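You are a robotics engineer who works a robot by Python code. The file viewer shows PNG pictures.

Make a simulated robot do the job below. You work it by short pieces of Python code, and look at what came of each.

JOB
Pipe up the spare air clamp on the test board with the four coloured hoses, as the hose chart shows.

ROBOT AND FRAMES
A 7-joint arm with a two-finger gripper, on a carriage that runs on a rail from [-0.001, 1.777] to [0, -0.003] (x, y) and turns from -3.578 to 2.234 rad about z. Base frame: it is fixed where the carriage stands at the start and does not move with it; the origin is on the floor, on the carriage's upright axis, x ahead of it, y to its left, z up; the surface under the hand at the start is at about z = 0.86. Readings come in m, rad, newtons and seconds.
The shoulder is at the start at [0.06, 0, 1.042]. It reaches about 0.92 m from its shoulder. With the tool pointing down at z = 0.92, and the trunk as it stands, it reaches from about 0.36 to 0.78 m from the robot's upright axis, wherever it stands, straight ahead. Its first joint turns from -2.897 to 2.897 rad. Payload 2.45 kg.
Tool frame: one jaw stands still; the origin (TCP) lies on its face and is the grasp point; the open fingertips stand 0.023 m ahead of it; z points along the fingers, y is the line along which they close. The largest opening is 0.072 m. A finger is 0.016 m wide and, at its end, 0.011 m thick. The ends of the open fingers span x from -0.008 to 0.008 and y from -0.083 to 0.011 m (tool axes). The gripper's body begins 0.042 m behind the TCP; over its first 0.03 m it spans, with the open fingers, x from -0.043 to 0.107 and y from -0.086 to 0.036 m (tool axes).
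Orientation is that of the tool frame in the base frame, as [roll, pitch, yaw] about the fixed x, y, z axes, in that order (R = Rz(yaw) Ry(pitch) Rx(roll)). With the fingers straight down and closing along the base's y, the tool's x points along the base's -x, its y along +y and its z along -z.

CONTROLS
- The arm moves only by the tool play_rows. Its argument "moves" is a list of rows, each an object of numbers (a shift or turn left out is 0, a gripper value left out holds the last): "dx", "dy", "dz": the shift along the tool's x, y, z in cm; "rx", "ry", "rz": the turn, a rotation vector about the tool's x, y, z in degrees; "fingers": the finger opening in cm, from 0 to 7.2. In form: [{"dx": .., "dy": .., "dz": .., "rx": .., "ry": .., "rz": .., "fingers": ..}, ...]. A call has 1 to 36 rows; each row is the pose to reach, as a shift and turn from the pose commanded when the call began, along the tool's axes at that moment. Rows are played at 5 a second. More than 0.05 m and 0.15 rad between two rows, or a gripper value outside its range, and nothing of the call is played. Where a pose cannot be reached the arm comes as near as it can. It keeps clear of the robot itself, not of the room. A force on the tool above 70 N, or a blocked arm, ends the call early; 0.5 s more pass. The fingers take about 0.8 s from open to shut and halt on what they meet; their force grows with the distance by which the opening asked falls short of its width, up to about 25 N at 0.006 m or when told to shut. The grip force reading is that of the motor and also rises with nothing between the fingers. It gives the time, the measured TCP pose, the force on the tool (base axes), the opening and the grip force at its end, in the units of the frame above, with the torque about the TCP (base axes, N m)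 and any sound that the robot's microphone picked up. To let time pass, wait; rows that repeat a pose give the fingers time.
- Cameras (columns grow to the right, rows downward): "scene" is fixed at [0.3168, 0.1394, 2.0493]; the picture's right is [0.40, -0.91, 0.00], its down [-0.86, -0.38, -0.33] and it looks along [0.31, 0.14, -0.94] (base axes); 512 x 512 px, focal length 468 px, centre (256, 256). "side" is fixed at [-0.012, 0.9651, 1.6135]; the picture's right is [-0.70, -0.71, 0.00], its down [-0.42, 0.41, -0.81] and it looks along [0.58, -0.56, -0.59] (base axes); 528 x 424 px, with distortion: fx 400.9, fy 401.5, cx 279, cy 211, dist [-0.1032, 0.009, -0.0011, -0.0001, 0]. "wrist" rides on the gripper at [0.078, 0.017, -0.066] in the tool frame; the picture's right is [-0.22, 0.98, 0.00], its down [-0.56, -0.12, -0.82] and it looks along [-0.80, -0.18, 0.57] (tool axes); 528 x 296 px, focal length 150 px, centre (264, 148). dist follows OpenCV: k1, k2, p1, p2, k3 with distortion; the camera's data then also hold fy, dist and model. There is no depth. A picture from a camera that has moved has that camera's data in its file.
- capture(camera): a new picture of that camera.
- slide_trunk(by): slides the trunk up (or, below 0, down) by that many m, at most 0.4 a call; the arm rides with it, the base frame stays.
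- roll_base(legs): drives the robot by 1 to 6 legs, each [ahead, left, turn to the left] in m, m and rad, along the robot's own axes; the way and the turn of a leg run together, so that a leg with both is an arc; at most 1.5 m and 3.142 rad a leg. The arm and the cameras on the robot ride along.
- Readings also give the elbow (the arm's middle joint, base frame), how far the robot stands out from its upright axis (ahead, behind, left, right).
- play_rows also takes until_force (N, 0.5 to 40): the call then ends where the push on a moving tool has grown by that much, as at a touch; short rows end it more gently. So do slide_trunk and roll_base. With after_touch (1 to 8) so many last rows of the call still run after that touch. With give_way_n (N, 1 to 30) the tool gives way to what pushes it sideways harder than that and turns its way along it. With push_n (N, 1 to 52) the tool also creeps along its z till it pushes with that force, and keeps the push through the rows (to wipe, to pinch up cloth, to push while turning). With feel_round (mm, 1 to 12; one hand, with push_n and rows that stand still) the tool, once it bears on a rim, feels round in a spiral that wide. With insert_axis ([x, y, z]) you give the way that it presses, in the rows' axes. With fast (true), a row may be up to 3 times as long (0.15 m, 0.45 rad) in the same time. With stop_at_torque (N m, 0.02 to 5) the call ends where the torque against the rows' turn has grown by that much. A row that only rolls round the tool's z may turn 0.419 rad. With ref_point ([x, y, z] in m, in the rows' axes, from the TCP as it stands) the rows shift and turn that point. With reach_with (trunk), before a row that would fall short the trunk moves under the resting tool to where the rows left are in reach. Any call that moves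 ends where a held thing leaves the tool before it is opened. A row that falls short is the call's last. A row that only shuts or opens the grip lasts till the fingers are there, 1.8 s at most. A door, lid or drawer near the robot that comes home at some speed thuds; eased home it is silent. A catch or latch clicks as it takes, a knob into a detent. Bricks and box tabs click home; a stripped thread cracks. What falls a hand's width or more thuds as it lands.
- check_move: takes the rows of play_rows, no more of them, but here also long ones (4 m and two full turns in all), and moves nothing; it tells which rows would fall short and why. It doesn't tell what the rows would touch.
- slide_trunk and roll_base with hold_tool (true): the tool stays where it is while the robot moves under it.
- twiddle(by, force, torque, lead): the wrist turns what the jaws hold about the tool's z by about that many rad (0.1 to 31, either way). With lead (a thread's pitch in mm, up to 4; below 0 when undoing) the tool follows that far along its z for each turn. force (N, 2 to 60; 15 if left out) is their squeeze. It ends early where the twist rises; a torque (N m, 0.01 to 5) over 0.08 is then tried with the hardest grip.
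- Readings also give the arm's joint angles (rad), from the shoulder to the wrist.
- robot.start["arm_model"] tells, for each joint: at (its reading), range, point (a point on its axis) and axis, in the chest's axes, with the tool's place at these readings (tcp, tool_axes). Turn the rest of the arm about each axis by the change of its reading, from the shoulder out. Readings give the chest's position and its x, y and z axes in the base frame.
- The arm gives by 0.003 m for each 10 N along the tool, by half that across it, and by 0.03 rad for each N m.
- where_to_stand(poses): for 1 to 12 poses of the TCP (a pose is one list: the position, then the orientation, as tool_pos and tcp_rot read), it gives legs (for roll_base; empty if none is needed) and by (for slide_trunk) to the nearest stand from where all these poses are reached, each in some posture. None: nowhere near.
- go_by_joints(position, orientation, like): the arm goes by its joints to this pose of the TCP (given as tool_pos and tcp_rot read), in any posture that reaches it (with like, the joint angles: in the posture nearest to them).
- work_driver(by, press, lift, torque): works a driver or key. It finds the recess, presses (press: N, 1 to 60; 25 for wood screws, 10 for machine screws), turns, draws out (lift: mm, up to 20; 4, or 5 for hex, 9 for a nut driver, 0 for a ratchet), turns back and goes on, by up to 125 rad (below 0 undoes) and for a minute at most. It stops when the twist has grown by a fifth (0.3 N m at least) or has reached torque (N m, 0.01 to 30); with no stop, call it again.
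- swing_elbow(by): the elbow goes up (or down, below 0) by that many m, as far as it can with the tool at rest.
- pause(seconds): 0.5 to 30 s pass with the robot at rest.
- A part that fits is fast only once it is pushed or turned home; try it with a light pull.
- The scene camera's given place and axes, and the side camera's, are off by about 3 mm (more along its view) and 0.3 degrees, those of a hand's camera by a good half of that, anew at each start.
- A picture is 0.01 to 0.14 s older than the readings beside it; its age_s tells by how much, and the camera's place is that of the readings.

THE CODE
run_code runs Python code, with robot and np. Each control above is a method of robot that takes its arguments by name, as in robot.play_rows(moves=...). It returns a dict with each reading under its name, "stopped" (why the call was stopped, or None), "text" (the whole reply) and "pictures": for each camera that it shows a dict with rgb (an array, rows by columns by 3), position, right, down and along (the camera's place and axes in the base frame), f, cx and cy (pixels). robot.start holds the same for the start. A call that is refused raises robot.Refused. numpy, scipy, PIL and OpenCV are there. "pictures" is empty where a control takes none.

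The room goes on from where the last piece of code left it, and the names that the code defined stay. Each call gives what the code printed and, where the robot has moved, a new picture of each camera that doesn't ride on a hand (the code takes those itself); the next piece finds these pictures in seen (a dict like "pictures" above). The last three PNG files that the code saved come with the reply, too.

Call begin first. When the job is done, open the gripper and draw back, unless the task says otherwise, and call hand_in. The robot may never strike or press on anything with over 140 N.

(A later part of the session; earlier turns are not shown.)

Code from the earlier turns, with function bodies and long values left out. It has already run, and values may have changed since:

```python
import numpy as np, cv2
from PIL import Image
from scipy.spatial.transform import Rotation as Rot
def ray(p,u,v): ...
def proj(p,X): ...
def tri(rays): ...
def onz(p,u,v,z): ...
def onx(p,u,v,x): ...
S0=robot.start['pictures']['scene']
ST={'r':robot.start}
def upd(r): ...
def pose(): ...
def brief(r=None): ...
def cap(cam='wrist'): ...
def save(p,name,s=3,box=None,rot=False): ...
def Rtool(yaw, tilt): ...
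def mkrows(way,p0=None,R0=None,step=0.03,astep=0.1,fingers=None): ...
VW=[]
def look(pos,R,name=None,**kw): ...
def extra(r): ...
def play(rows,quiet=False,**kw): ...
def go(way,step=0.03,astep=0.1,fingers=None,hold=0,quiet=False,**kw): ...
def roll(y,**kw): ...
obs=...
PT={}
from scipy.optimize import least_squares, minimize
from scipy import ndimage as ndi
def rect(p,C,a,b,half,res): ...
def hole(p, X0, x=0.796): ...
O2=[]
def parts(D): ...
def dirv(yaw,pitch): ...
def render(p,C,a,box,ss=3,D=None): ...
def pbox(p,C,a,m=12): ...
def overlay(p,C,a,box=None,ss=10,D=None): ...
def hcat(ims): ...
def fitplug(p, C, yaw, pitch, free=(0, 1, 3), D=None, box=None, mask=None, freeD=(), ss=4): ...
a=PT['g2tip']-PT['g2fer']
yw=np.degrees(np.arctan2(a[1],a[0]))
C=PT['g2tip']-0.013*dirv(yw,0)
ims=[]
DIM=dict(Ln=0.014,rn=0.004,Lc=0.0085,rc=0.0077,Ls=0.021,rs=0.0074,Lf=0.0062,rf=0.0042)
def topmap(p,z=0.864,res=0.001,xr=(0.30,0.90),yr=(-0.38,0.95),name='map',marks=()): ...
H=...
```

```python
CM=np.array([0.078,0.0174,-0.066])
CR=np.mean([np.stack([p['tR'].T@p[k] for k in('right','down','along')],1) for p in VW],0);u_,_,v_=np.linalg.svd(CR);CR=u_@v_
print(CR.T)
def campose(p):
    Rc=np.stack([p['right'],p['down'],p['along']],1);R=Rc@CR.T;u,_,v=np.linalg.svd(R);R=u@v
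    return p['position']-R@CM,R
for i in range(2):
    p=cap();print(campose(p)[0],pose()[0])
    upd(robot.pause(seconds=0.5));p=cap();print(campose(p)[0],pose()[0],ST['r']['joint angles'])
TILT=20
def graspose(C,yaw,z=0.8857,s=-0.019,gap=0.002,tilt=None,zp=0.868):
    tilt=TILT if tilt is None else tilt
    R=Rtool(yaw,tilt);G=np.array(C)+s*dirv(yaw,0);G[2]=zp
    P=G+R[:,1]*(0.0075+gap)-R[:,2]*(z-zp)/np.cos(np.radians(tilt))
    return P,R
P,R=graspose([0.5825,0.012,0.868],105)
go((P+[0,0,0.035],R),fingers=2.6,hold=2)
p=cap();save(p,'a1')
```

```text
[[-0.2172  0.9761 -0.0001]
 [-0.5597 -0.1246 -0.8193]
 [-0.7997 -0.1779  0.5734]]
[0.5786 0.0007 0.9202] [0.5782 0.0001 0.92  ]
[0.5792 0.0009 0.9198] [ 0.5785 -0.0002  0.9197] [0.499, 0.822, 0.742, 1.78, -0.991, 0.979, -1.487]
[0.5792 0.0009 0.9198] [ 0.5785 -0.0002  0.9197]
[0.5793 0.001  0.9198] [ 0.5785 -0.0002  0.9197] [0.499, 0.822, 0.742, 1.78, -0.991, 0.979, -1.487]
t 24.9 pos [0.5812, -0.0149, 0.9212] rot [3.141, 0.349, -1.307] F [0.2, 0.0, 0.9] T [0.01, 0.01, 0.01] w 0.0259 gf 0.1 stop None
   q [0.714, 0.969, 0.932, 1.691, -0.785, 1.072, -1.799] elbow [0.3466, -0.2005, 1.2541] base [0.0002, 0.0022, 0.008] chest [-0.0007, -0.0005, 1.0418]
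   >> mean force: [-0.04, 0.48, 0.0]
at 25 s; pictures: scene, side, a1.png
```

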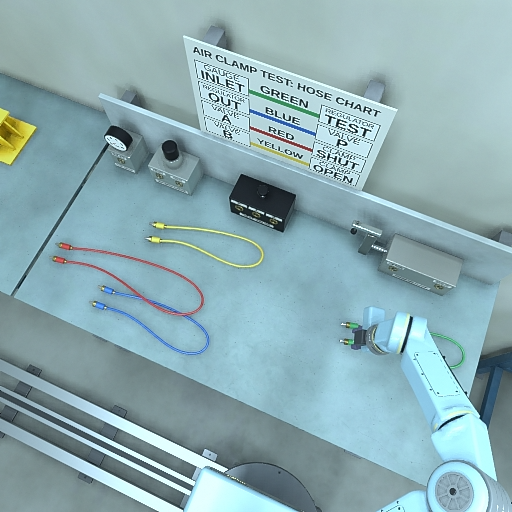

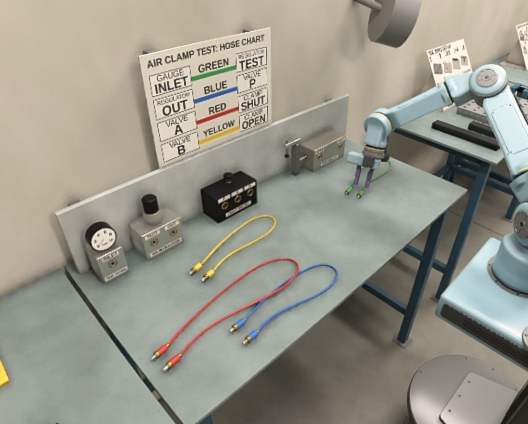

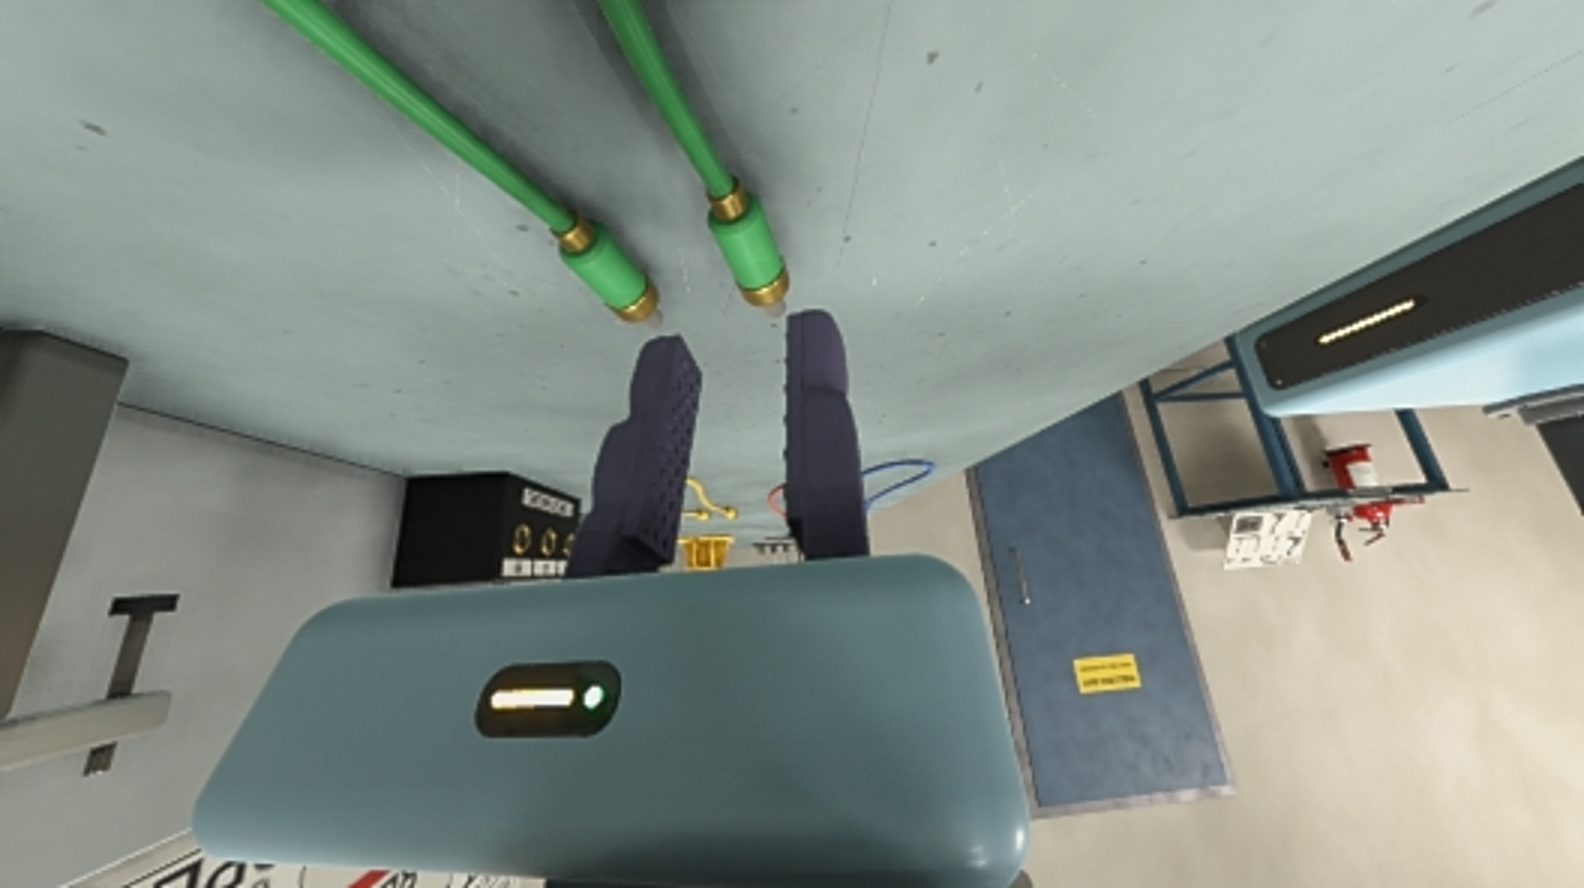

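```python
def snap():
    # picture whose camera pose agrees with the best estimate of the tool pose
    p=cap();pc,Rc=campose(p);r=ST['r']
    if 'raw' not in r: r['raw']=(np.array(r['tool_pos']),Rot.from_euler('xyz',r['tcp_rot']).as_matrix())
    pt,Rt=r['raw']
    P=(pc+pt)/2;R=Rt@Rot.from_rotvec(Rot.from_matrix(Rt.T@Rc).as_rotvec()/2).as_matrix()
    r['tool_pos']=list(P);r['tcp_rot']=list(Rot.from_matrix(R).as_euler('xyz'))
    q=dict(p);q['position']=P+R@CM;M=R@CR;q['right'],q['down'],q['along']=M[:,0],M[:,1],M[:,2];q['tp'],q['tR']=P,R
    return q
def brief(r=None):
    r=r or ST['r']
    print('t',r['time'],'pos',np.round(r['tool_pos'],4),'rot',np.round(r['tcp_rot'],3),'F',r['force'],'T',r['wrist_torque'],'w',r['gripper_width'],'gf',r['grasp_force'],'stop',r['stopped'])
    print('   q',r['joint angles'],'elbow',r['elbow'],'base',r['robot x, y, heading'],'chestz',r['chest position'][2])
p=snap()
c,y,t,D,e=fitplug(p,np.array([0.5825,0.012,0.868]),105,0);print(c,y,e)
Image.fromarray(overlay(p,c,dirv(y,0))).save('t.png')
P,R=graspose(c,y);print(P)
go((P+[0,0,0.008],R),step=0.01)
save(snap(),'a1')
```

```text
[0.5844 0.0128 0.868 ] 105.40993520993969 7.074386923321543
[ 0.5821 -0.0142  0.8857]
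t 26.0 pos [ 0.5811 -0.0138  0.8941] rot [ 3.14   0.348 -1.302] F [-0.2, -0.9, -0.4] T [-0.03, 0.0, 0.01] w 0.0259 gf 0.0 stop None
   q [0.695, 1.012, 0.901, 1.695, -0.801, 1.021, -1.784] elbow [0.3538, -0.2053, 1.2352] base [0.0002, 0.0022, 0.008] chestz 1.0418
at 26 s; pictures: scene, side, t.png, a1.png
```

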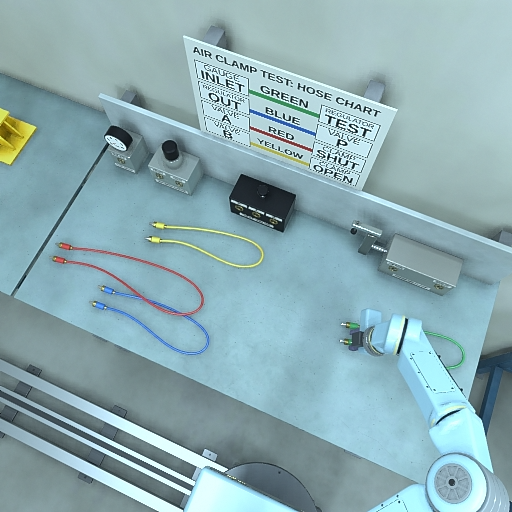

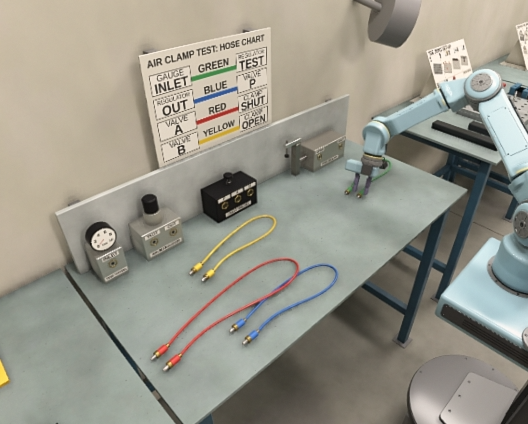

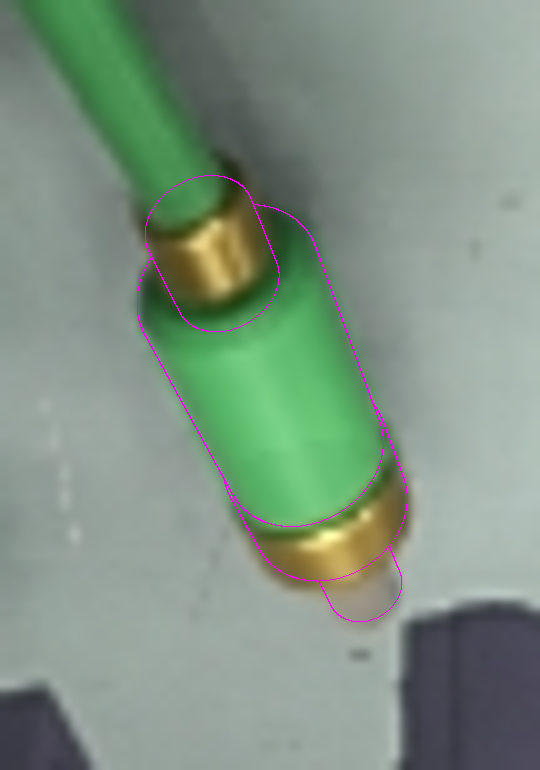

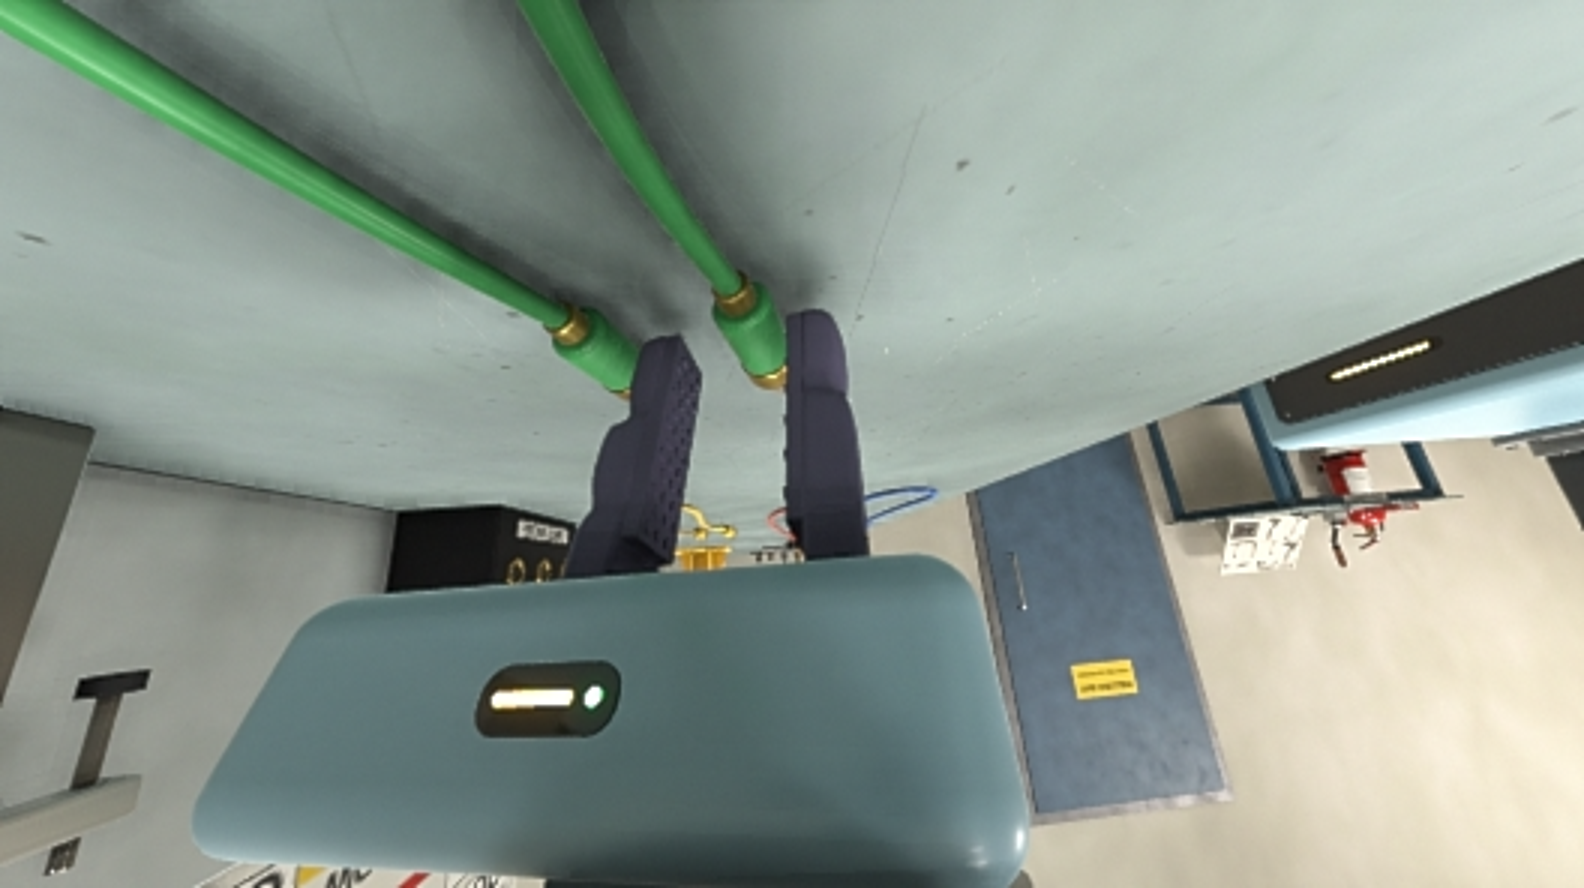

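```python
def parts(D):
    a=-D['Lc'];b=a-D['Ls'];c=b-D['Lf']
    return [(0,D['Ln'],D['rn'],1),(a,0,D['rc'],2),(b,a,D['rs'],3),(c,b,D['rf'],2),(c-0.025,c,0.003,3)]
def rel(d,step=0.002,hold=0,quiet=False,**kw):
    P,R=pose();return go((P+np.array(d),R),step=step,hold=hold,quiet=quiet,**kw)
r=rel([0,0,-0.013],step=0.001,until_force=2.5)
p=snap();brief();save(p,'a1')
```

```text
t 29.1 pos [ 0.5821 -0.0141  0.8858] rot [ 3.14   0.348 -1.302] F [0.1, 0.7, -0.6] T [0.03, -0.03, -0.01] w 0.0259 gf 0.0 stop stopped in row 13: the force on the tool changed by as much as was asked; the commanded pose now lies on the row's line, as far along as the tool got
   q [0.691, 1.025, 0.89, 1.696, -0.805, 1.004, -1.777] elbow [0.3576, -0.2021, 1.2327] base [0.0002, 0.0022, 0.008] chestz 1.0418
   >> stopped in row 13: the force on the tool changed by as much as was asked; the commanded pose now lies on the row's line, as far along as the tool got
t 29.1 pos [ 0.5819 -0.0137  0.8852] rot [ 3.14   0.349 -1.301] F [0.1, 0.7, -0.6] T [0.03, -0.03, -0.01] w 0.0259 gf 0.0 stop stopped in row 13: the force on the tool changed by as much as was asked; the commanded pose now lies on the row's line, as far along as the tool got
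   q [0.691, 1.025, 0.89, 1.696, -0.805, 1.004, -1.777] elbow [0.3576, -0.2021, 1.2327] base [0.0002, 0.0022, 0.008] chestz 1.0418
at 29 s; pictures: scene, side, a1.png
```

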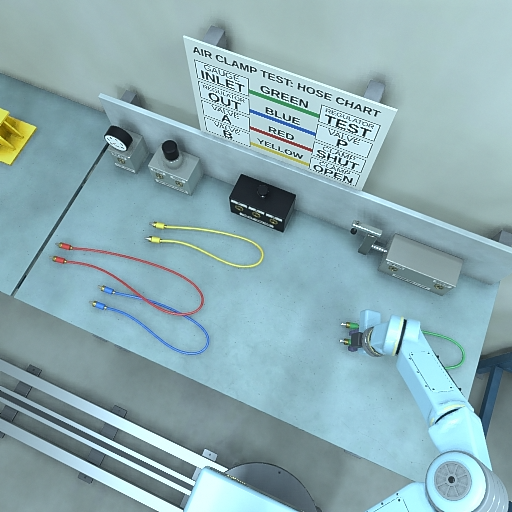

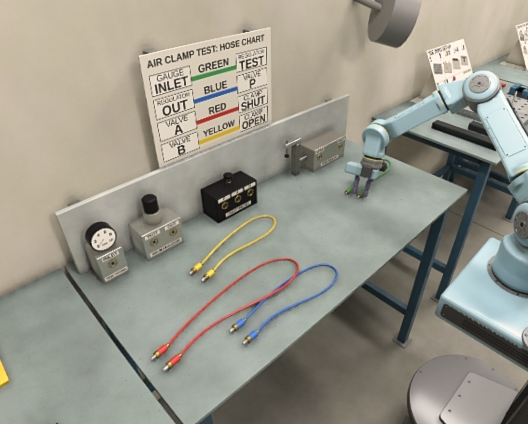

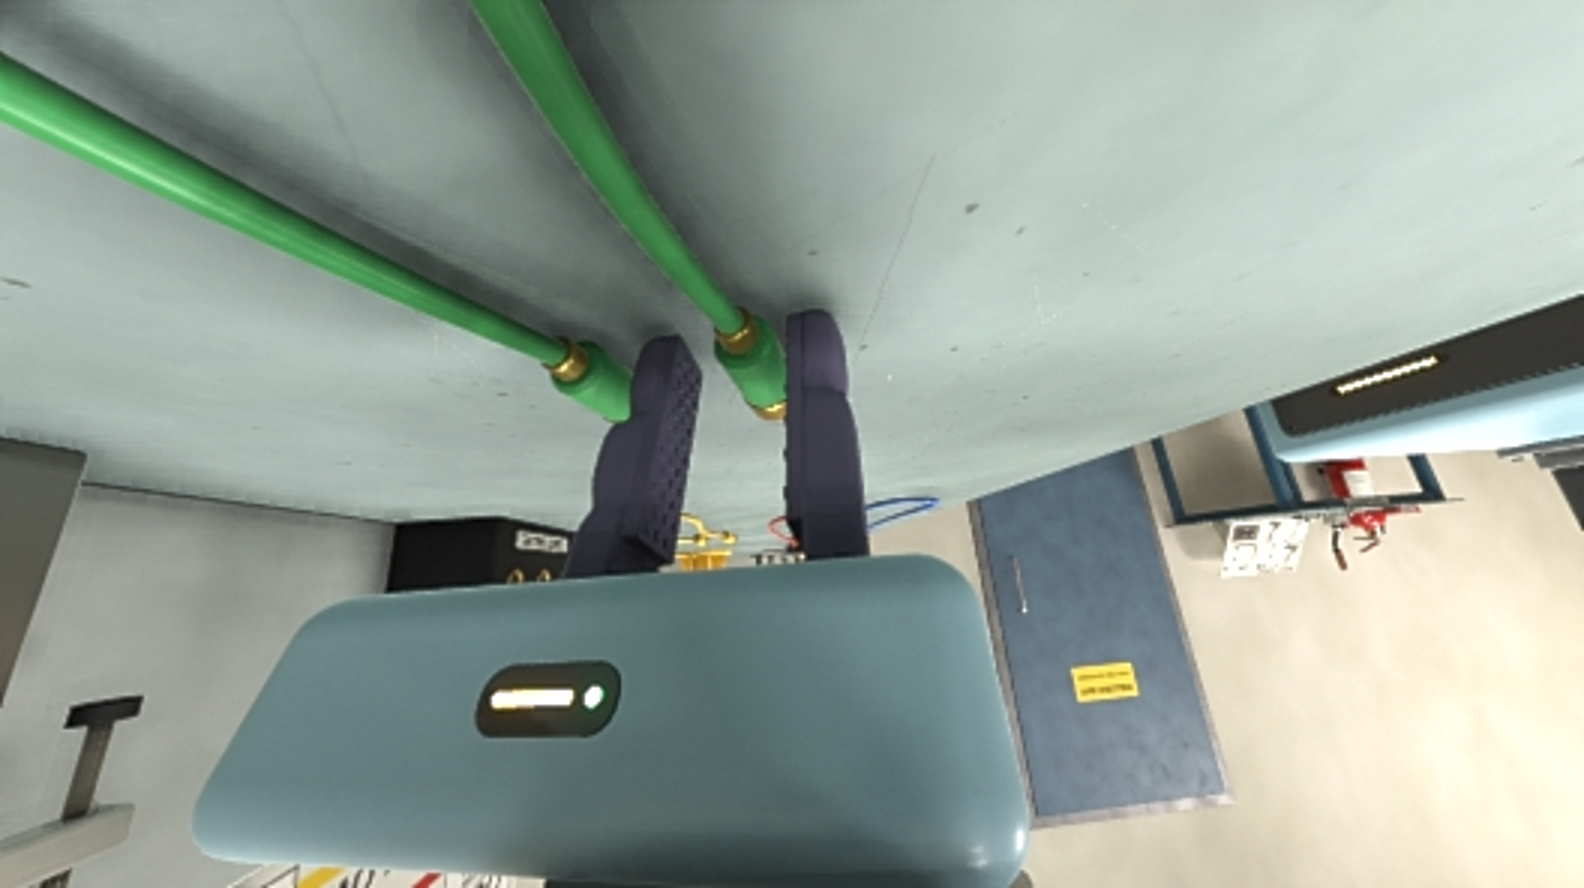

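```python
def grip(w,n=3,quiet=False):
    return play([dict(fingers=w)]*n,quiet)
grip(0)
p=snap();PG0=p
rel([0,0,0.04],step=0.01)
p=snap();PG1=p
box=(215,80,295,160)
Image.fromarray(hcat([np.array(Image.fromarray(q['rgb']).crop(box).resize((720,720),Image.BICUBIC)) for q in (PG0,PG1)])).save('t.png')
save(p,'a1',2)
```

```text
t 30.0 pos [ 0.5821 -0.0141  0.8858] rot [ 3.14   0.348 -1.302] F [-0.3, -0.2, -0.6] T [-0.01, 0.03, -0.01] w 0.0135 gf 24.9 stop None
   q [0.691, 1.025, 0.89, 1.696, -0.805, 1.004, -1.777] elbow [0.3576, -0.2021, 1.2327] base [0.0002, 0.0022, 0.008] chestz 1.0418
   >> mean force: [0.09, -0.21, 0.25]
t 31.4 pos [ 0.581  -0.0134  0.9245] rot [ 3.14   0.348 -1.302] F [-0.1, 0.6, -0.7] T [0.01, 0.01, -0.02] w 0.0135 gf 24.7 stop None
   q [0.709, 0.962, 0.927, 1.688, -0.777, 1.079, -1.812] elbow [0.343, -0.1977, 1.2542] base [0.0002, 0.0022, 0.008] chestz 1.0418
at 31 s; pictures: scene, side, t.png, a1.png
```

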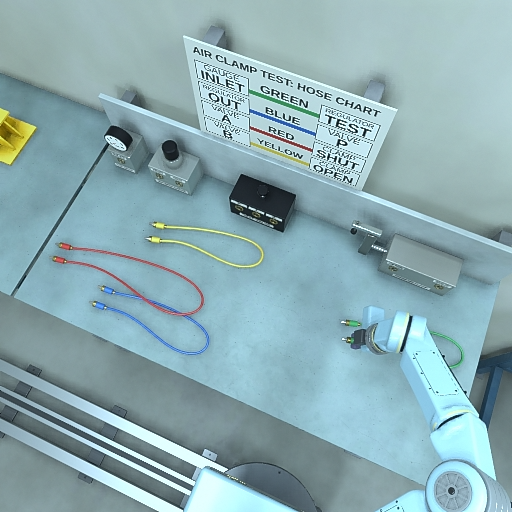

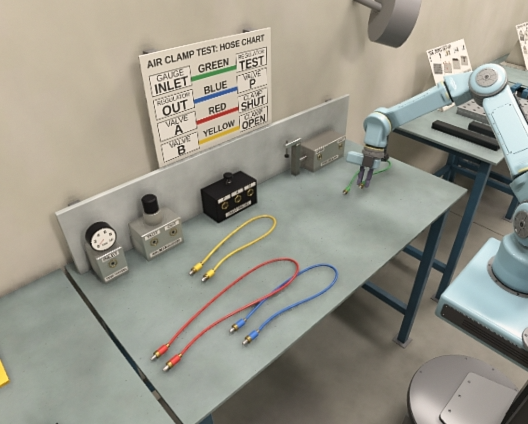

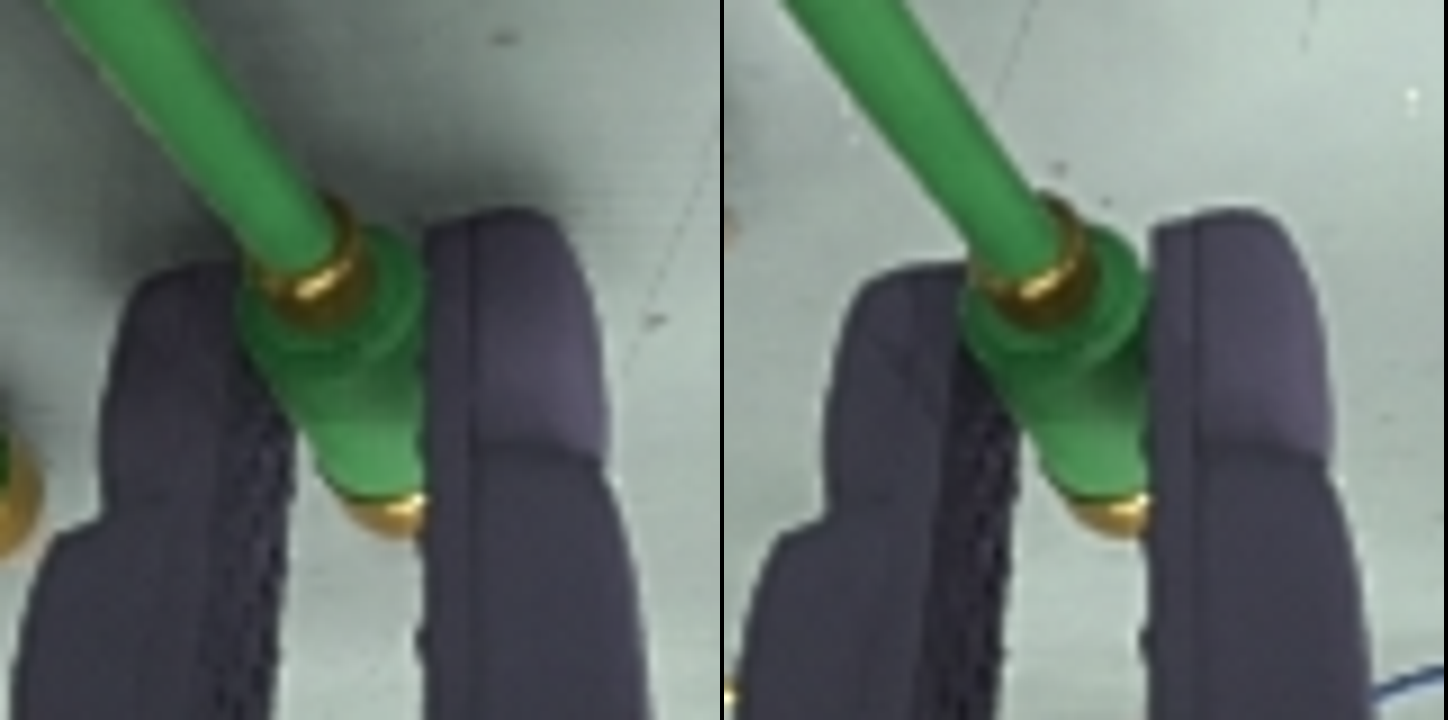

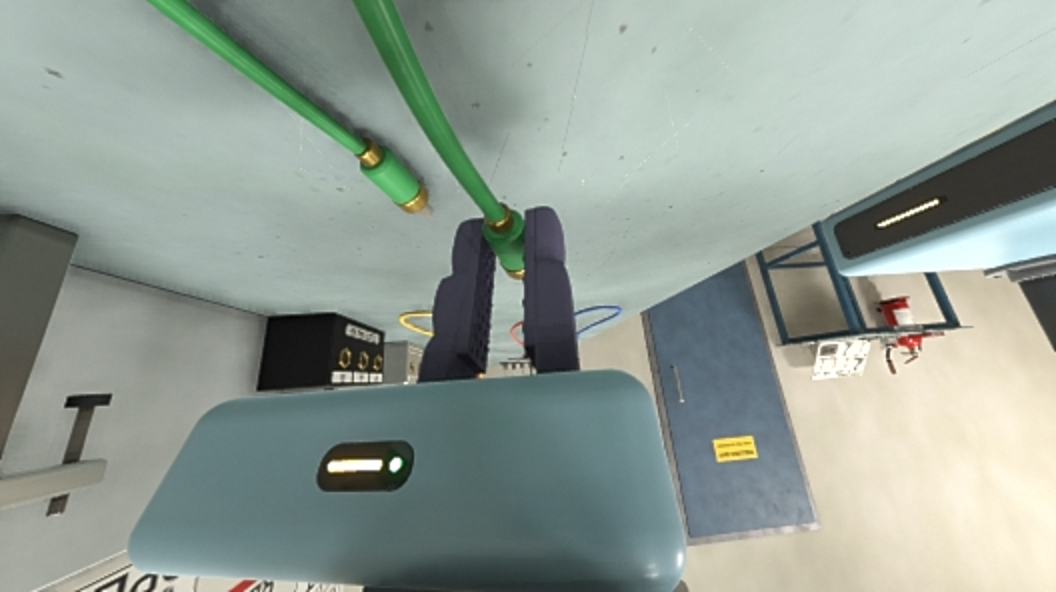

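```python
RT=Rtool(0,TILT)
def toolcam(p):
    # camera in a frame with origin at TCP, x along the nominal plug axis, y = tool y, z up
    q=dict(p);q['position']=RT@CM;M=RT@CR;q['right'],q['down'],q['along']=M[:,0],M[:,1],M[:,2];return q
HM=np.ones((296,528),bool);HM[:,261:]=False
def inhand(p,free=(0,1,2,4),C0=(0.0255,-0.0068,-0.0172)):
    q=toolcam(p)
    c,y,t,D,e=fitplug(q,np.array(C0),0,0,free=free,box=(238,98,262,146),mask=HM,ss=5)
    return c,y,t,e,overlay(q,c,dirv(y,t),box=(230,92,275,150),ss=12)
ims=[overlay(toolcam(PG0),np.array((0.0255,-0.0068,-0.0172)),dirv(0,0),box=(230,92,275,150),ss=12)]
for q in (PG0,PG1):
  for fr in ((0,1,2),(0,1,2,4)):
    c,y,t,e,im=inhand(q,fr);print(c,y,t,e)
  ims.append(im)
Image.fromarray(hcat(ims)).save('t.png')
```

```text
[ 0.0169 -0.005  -0.013 ] 0.0 0.0 2.3550532955321546
[ 0.0218 -0.0064 -0.0127] 0.0 5.667889496791567 1.6603343201654361
[ 0.0194 -0.0058 -0.0141] 0.0 0.0 2.679120045546652
[ 0.0228 -0.0067 -0.0134] 0.0 5.164485569338212 2.041490121856051
at 31 s; pictures: t.png
```

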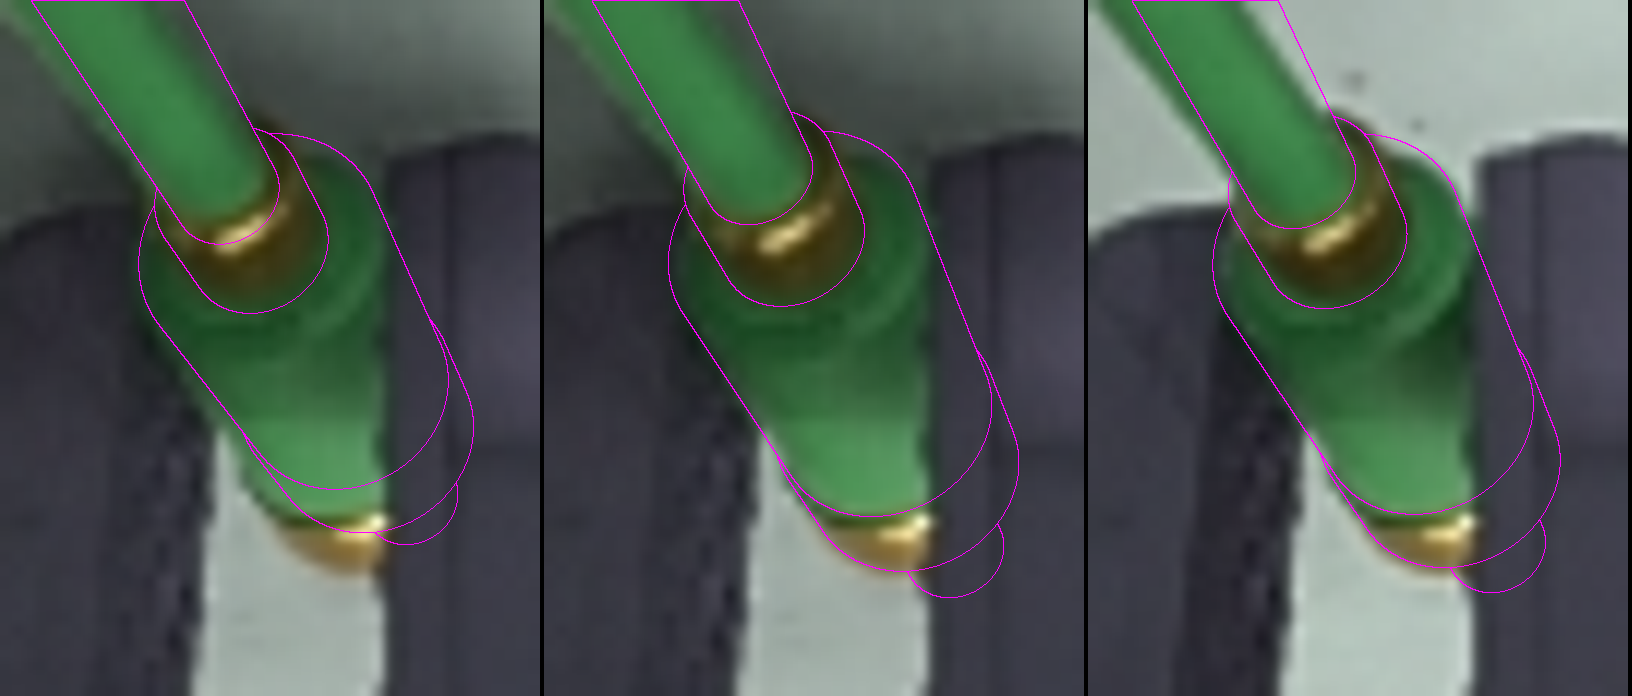

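```python
def parts(D):
    a=-D['Lc'];b=a-D['Ls'];c=b-D['Lf']
    return [(0,D['Ln']-0.002,D['rn'],1),(0,D['Ln'],D['rn']*0.7,1),(a,0,D['rc'],2),(b+0.0012,a,D['rs'],3),(b,a,D['rs']-0.001,3),(c,b,D['rf'],2),(c-0.025,c,0.003,3)]
C=np.array([0.583,0.0125,0.868])
for i in (7,8,9):
    for pit in (0,5):
        c,y,t,D,e=fitplug(VW[i],C,105,pit,freeD=('Lc','rc','Ls','rs','Lf','rf'),ss=3);print(i,c,round(y,1),t,{k:round(float(v)*1000,1) for k,v in D.items()},round(e,2))
save(VW[8],'t',14,box=(240,25,335,90))
```

```text
7 [0.5828 0.0114 0.868 ] 106.7 0.0 {'Ln': 14.0, 'rn': 4.0, 'Lc': 8.6, 'rc': 7.7, 'Ls': 20.2, 'rs': 7.6, 'Lf': 6.9, 'rf': 3.6} 4.54
7 [0.5829 0.0112 0.868 ] 108.4 5.0 {'Ln': 14.0, 'rn': 4.0, 'Lc': 8.4, 'rc': 7.7, 'Ls': 22.0, 'rs': 7.7, 'Lf': 7.1, 'rf': 4.0} 3.5
8 [0.5819 0.0116 0.868 ] 107.0 0.0 {'Ln': 14.0, 'rn': 4.0, 'Lc': 8.2, 'rc': 7.8, 'Ls': 22.1, 'rs': 7.5, 'Lf': 6.1, 'rf': 4.2} 5.19
8 [0.5818 0.0121 0.868 ] 108.7 5.0 {'Ln': 14.0, 'rn': 4.0, 'Lc': 8.0, 'rc': 7.7, 'Ls': 22.5, 'rs': 7.5, 'Lf': 6.2, 'rf': 4.4} 5.71
9 [0.5832 0.0137 0.868 ] 107.6 0.0 {'Ln': 14.0, 'rn': 4.0, 'Lc': 8.2, 'rc': 7.5, 'Ls': 22.9, 'rs': 7.3, 'Lf': 6.1, 'rf': 4.1} 2.58
9 [0.5829 0.0143 0.868 ] 109.0 5.0 {'Ln': 14.0, 'rn': 4.0, 'Lc': 8.0, 'rc': 7.4, 'Ls': 22.5, 'rs': 7.4, 'Lf': 5.9, 'rf': 4.3} 2.58
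at 31 s; pictures: t.png
```

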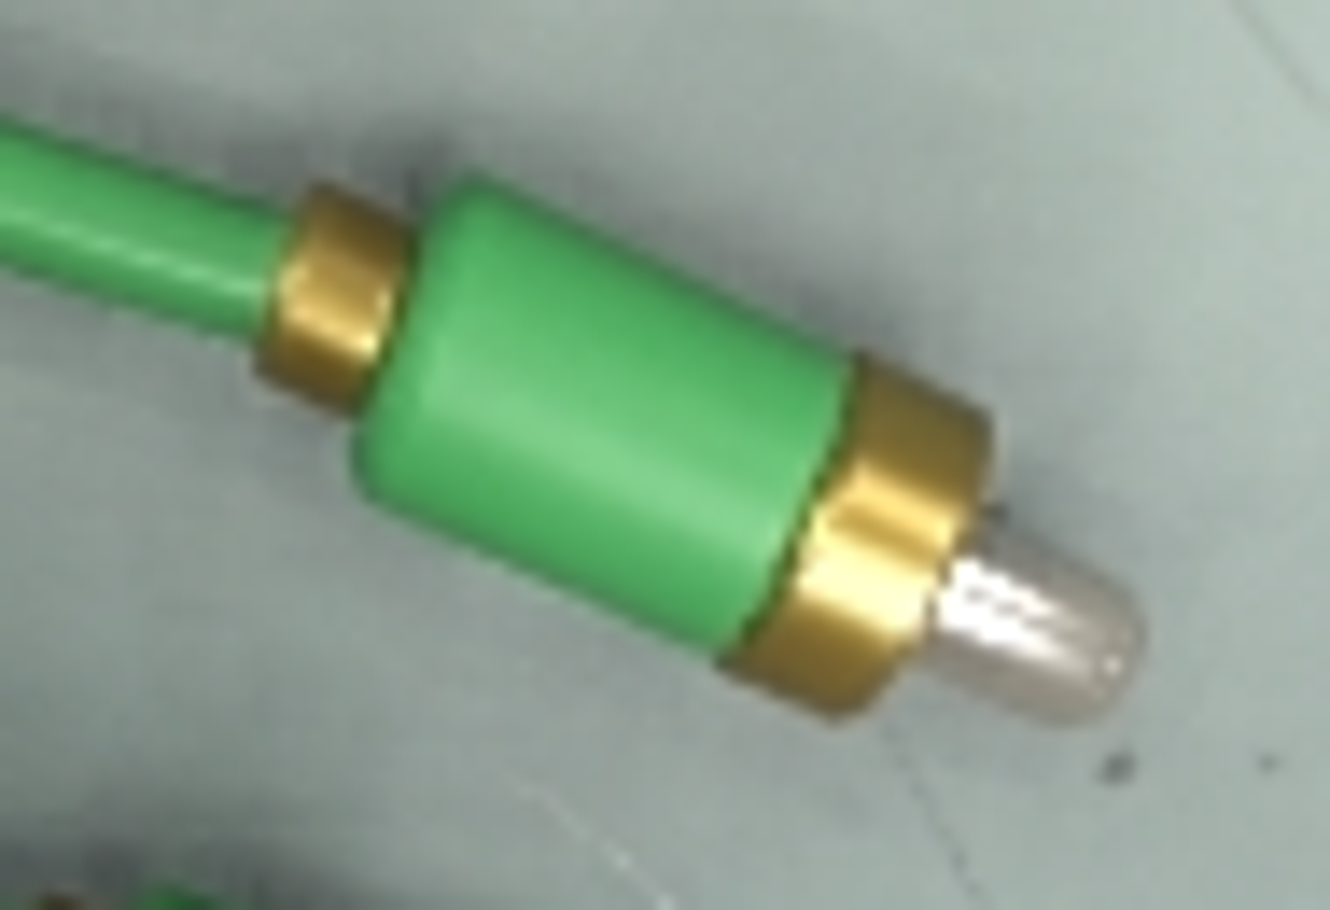

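```python
DIM=dict(Ln=0.014,rn=0.004,Lc=0.008,rc=0.0077,Ls=0.0222,rs=0.0075,Lf=0.006,rf=0.0043)
def silmask(p,C,a,grow=3):
    box=(0,0,528,296);b=pbox(p,C,a);m=np.zeros((296,528),bool)
    global parts
    full=parts;parts=lambda D:full(D)[:-1]
    try: lab=render(p,C,a,b,1)
    finally: parts=full
    m[b[1]:b[3],b[0]:b[2]]=lab>0
    return ndi.binary_dilation(m,iterations=grow)
def inhand(p,free=(0,1,2,4),C0=(0.0255,-0.0072,-0.0155),pit=3):
    q=toolcam(p);c=np.array(C0);y=0;t=pit
    for g in (5,3):
        c,y,t,D,e=fitplug(q,c,y,t,free=free,box=(232,92,262,152),mask=HM&silmask(q,c,dirv(y,t),g),ss=5)
    return c,y,t,e,overlay(q,c,dirv(y,t),box=(230,92,275,150),ss=12)
ims=[]
for q in (PG0,PG1):
  for fr in ((0,1,2,4),(1,2,4)):
    c,y,t,e,im=inhand(q,fr);print(c,y,t,e)
  ims.append(im)
Image.fromarray(hcat(ims)).save('t.png')
P,R=pose()
way=[([0.50,0.06,0.925],Rtool(115,TILT)),([0.43,0.16,0.925],Rtool(100,TILT))]
print(robot.check_move(moves=mkrows(way,step=0.012))['text'])
go(way,step=0.012)
topmap(cap('scene'))
```

```text
[ 0.0257 -0.0073 -0.0141] 0.0 6.824730528669936 0.9911122018994333
[ 0.0255 -0.0073 -0.0141] 0.0 6.629453223929908 0.9894514629518
[ 0.0266 -0.0076 -0.0146] 0.0 6.519506898547579 1.0918113532853888
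[ 0.0255 -0.0073 -0.0142] 0.0 6.027428719831704 1.1096074985733313
every row is in reach
t 39.6 pos [0.4302 0.1598 0.9253] rot [ 3.141  0.346 -1.392] F [0.1, -1.9, 0.0] T [0.01, -0.01, -0.01] w 0.0135 gf 25.1 stop None
   q [0.445, 0.705, 0.909, 2.229, -0.611, 0.487, -1.107] elbow [0.3254, -0.0943, 1.3349] base [0.0002, 0.0022, 0.008] chestz 1.0418
at 40 s; pictures: scene, side, t.png, map.png
```

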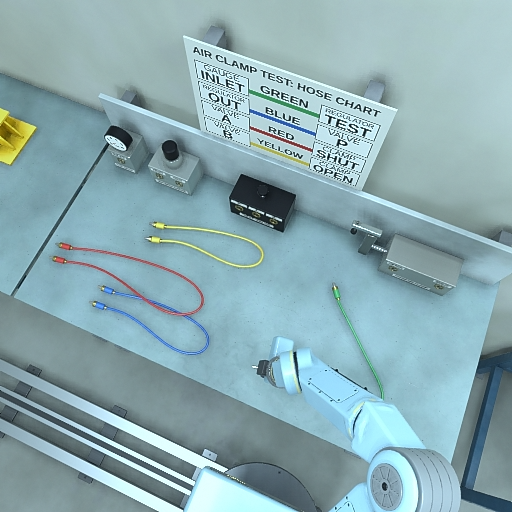

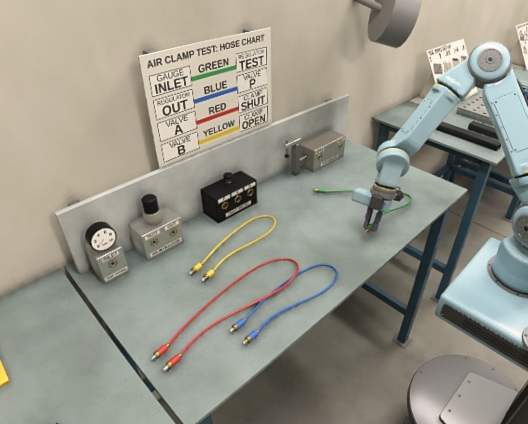

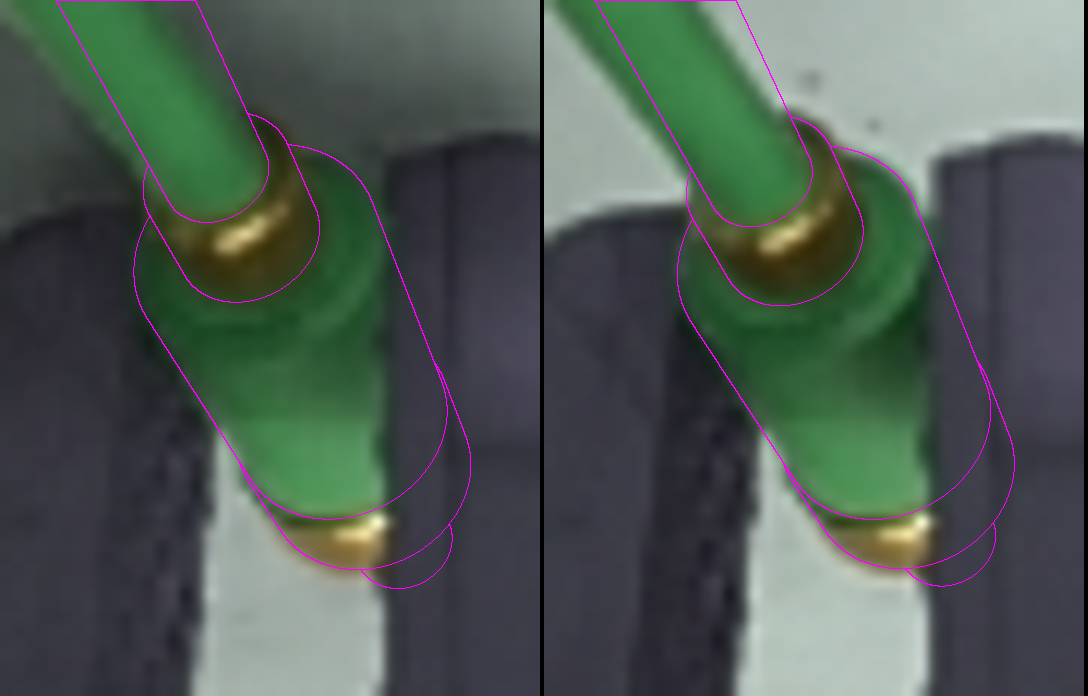

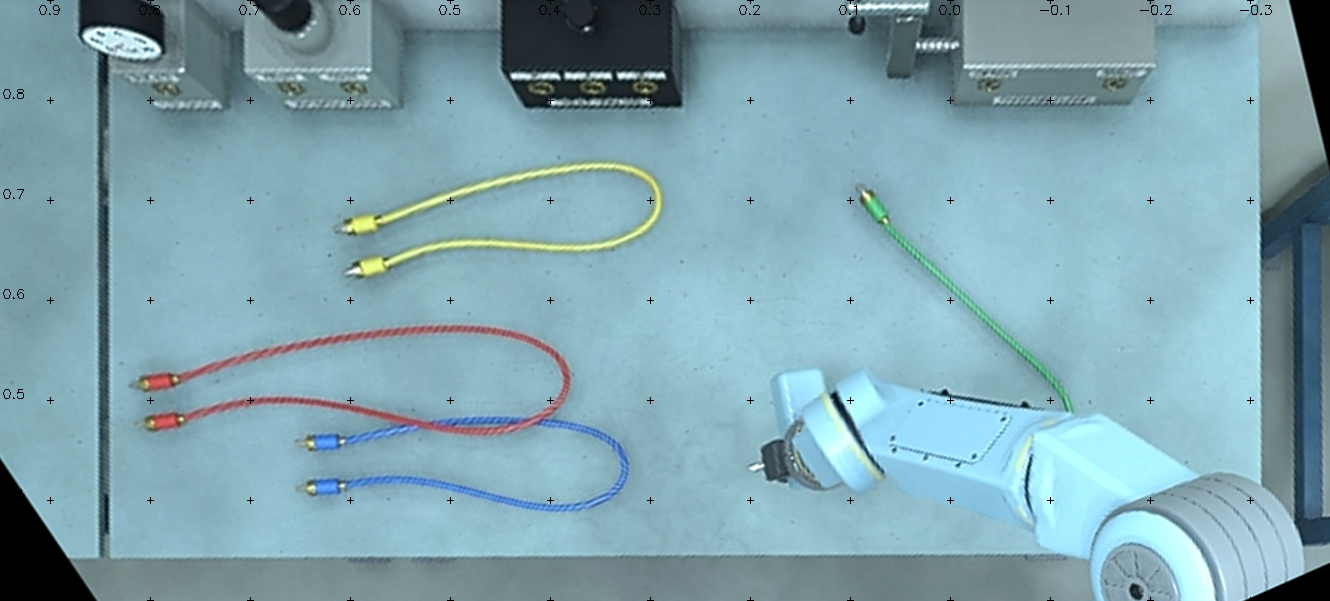

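```python
r=upd(robot.pause(seconds=2));brief();extra(r)
save(cap('side'),'s',6,box=(270,130,480,280))
p=snap();save(p,'a1',2);print(inhand(p,(1,2,4))[:4])
```

```text
t 45.3 pos [0.4304 0.1596 0.9251] rot [-3.14   0.349 -1.39 ] F [-1.3, 0.5, -0.4] T [0.03, 0.03, 0.0] w 0.0135 gf 25.2 stop None
   q [0.445, 0.705, 0.909, 2.227, -0.611, 0.489, -1.108] elbow [0.3257, -0.095, 1.3385] base [0.0002, 0.0022, 0.008] chestz 1.0418
   >> mean force: [-0.12, -0.15, -0.44]
(array([ 0.0255, -0.0074, -0.0143]), np.float64(0.0), np.float64(6.289351598774347), np.float64(1.219970873077024))
at 46 s; pictures: scene, side, s.png, a1.png
```

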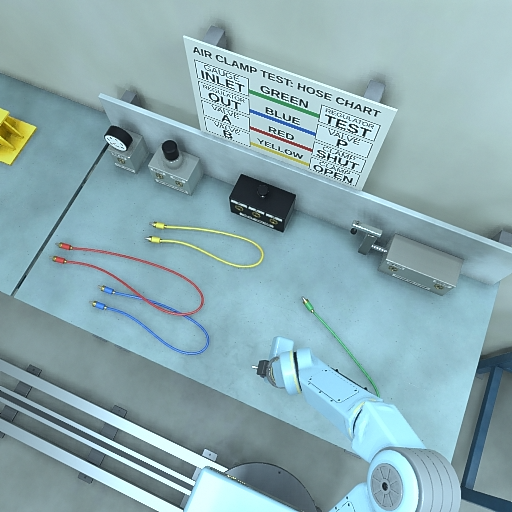

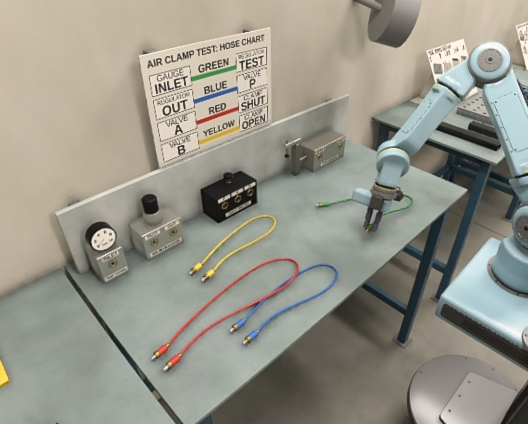

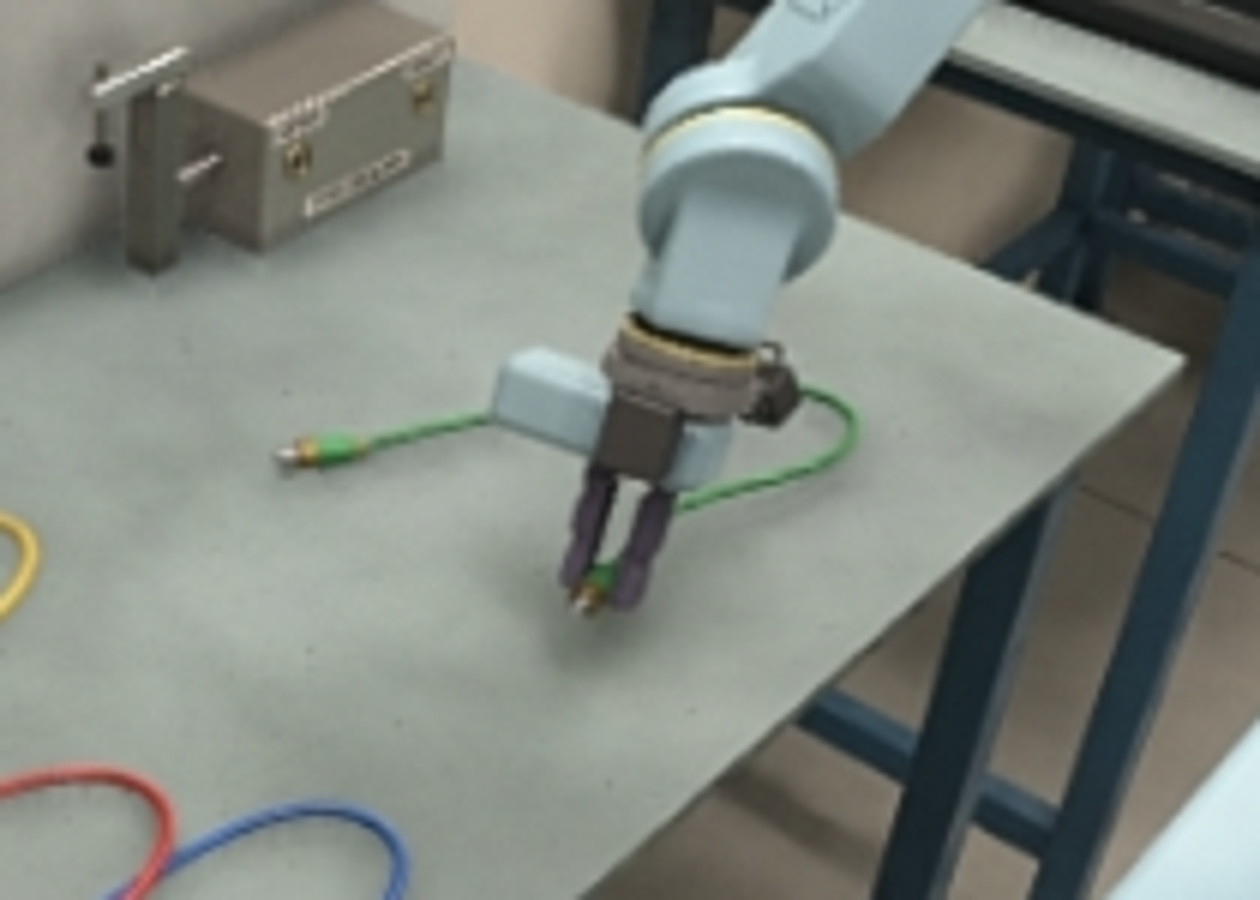

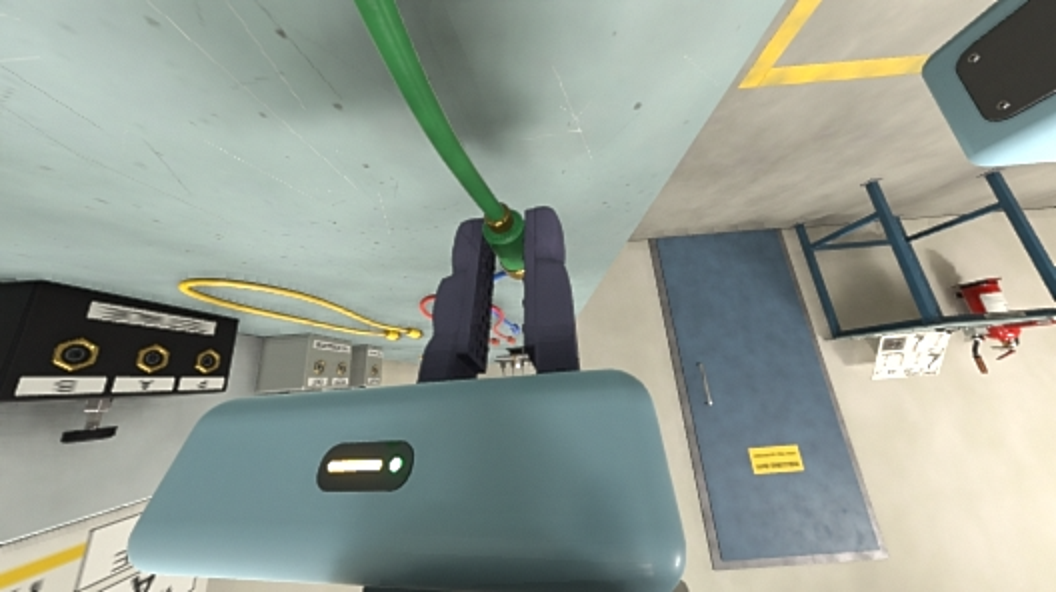

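```python
ims=[]
for i in range(3):
    r=upd(robot.pause(seconds=4));ims.append(topmap(cap('scene'),name=None,yr=(-0.3,0.3)))
Image.fromarray(hcat(ims)).save('t.png')
```

```text
at 61 s; pictures: scene, side, t.png
```

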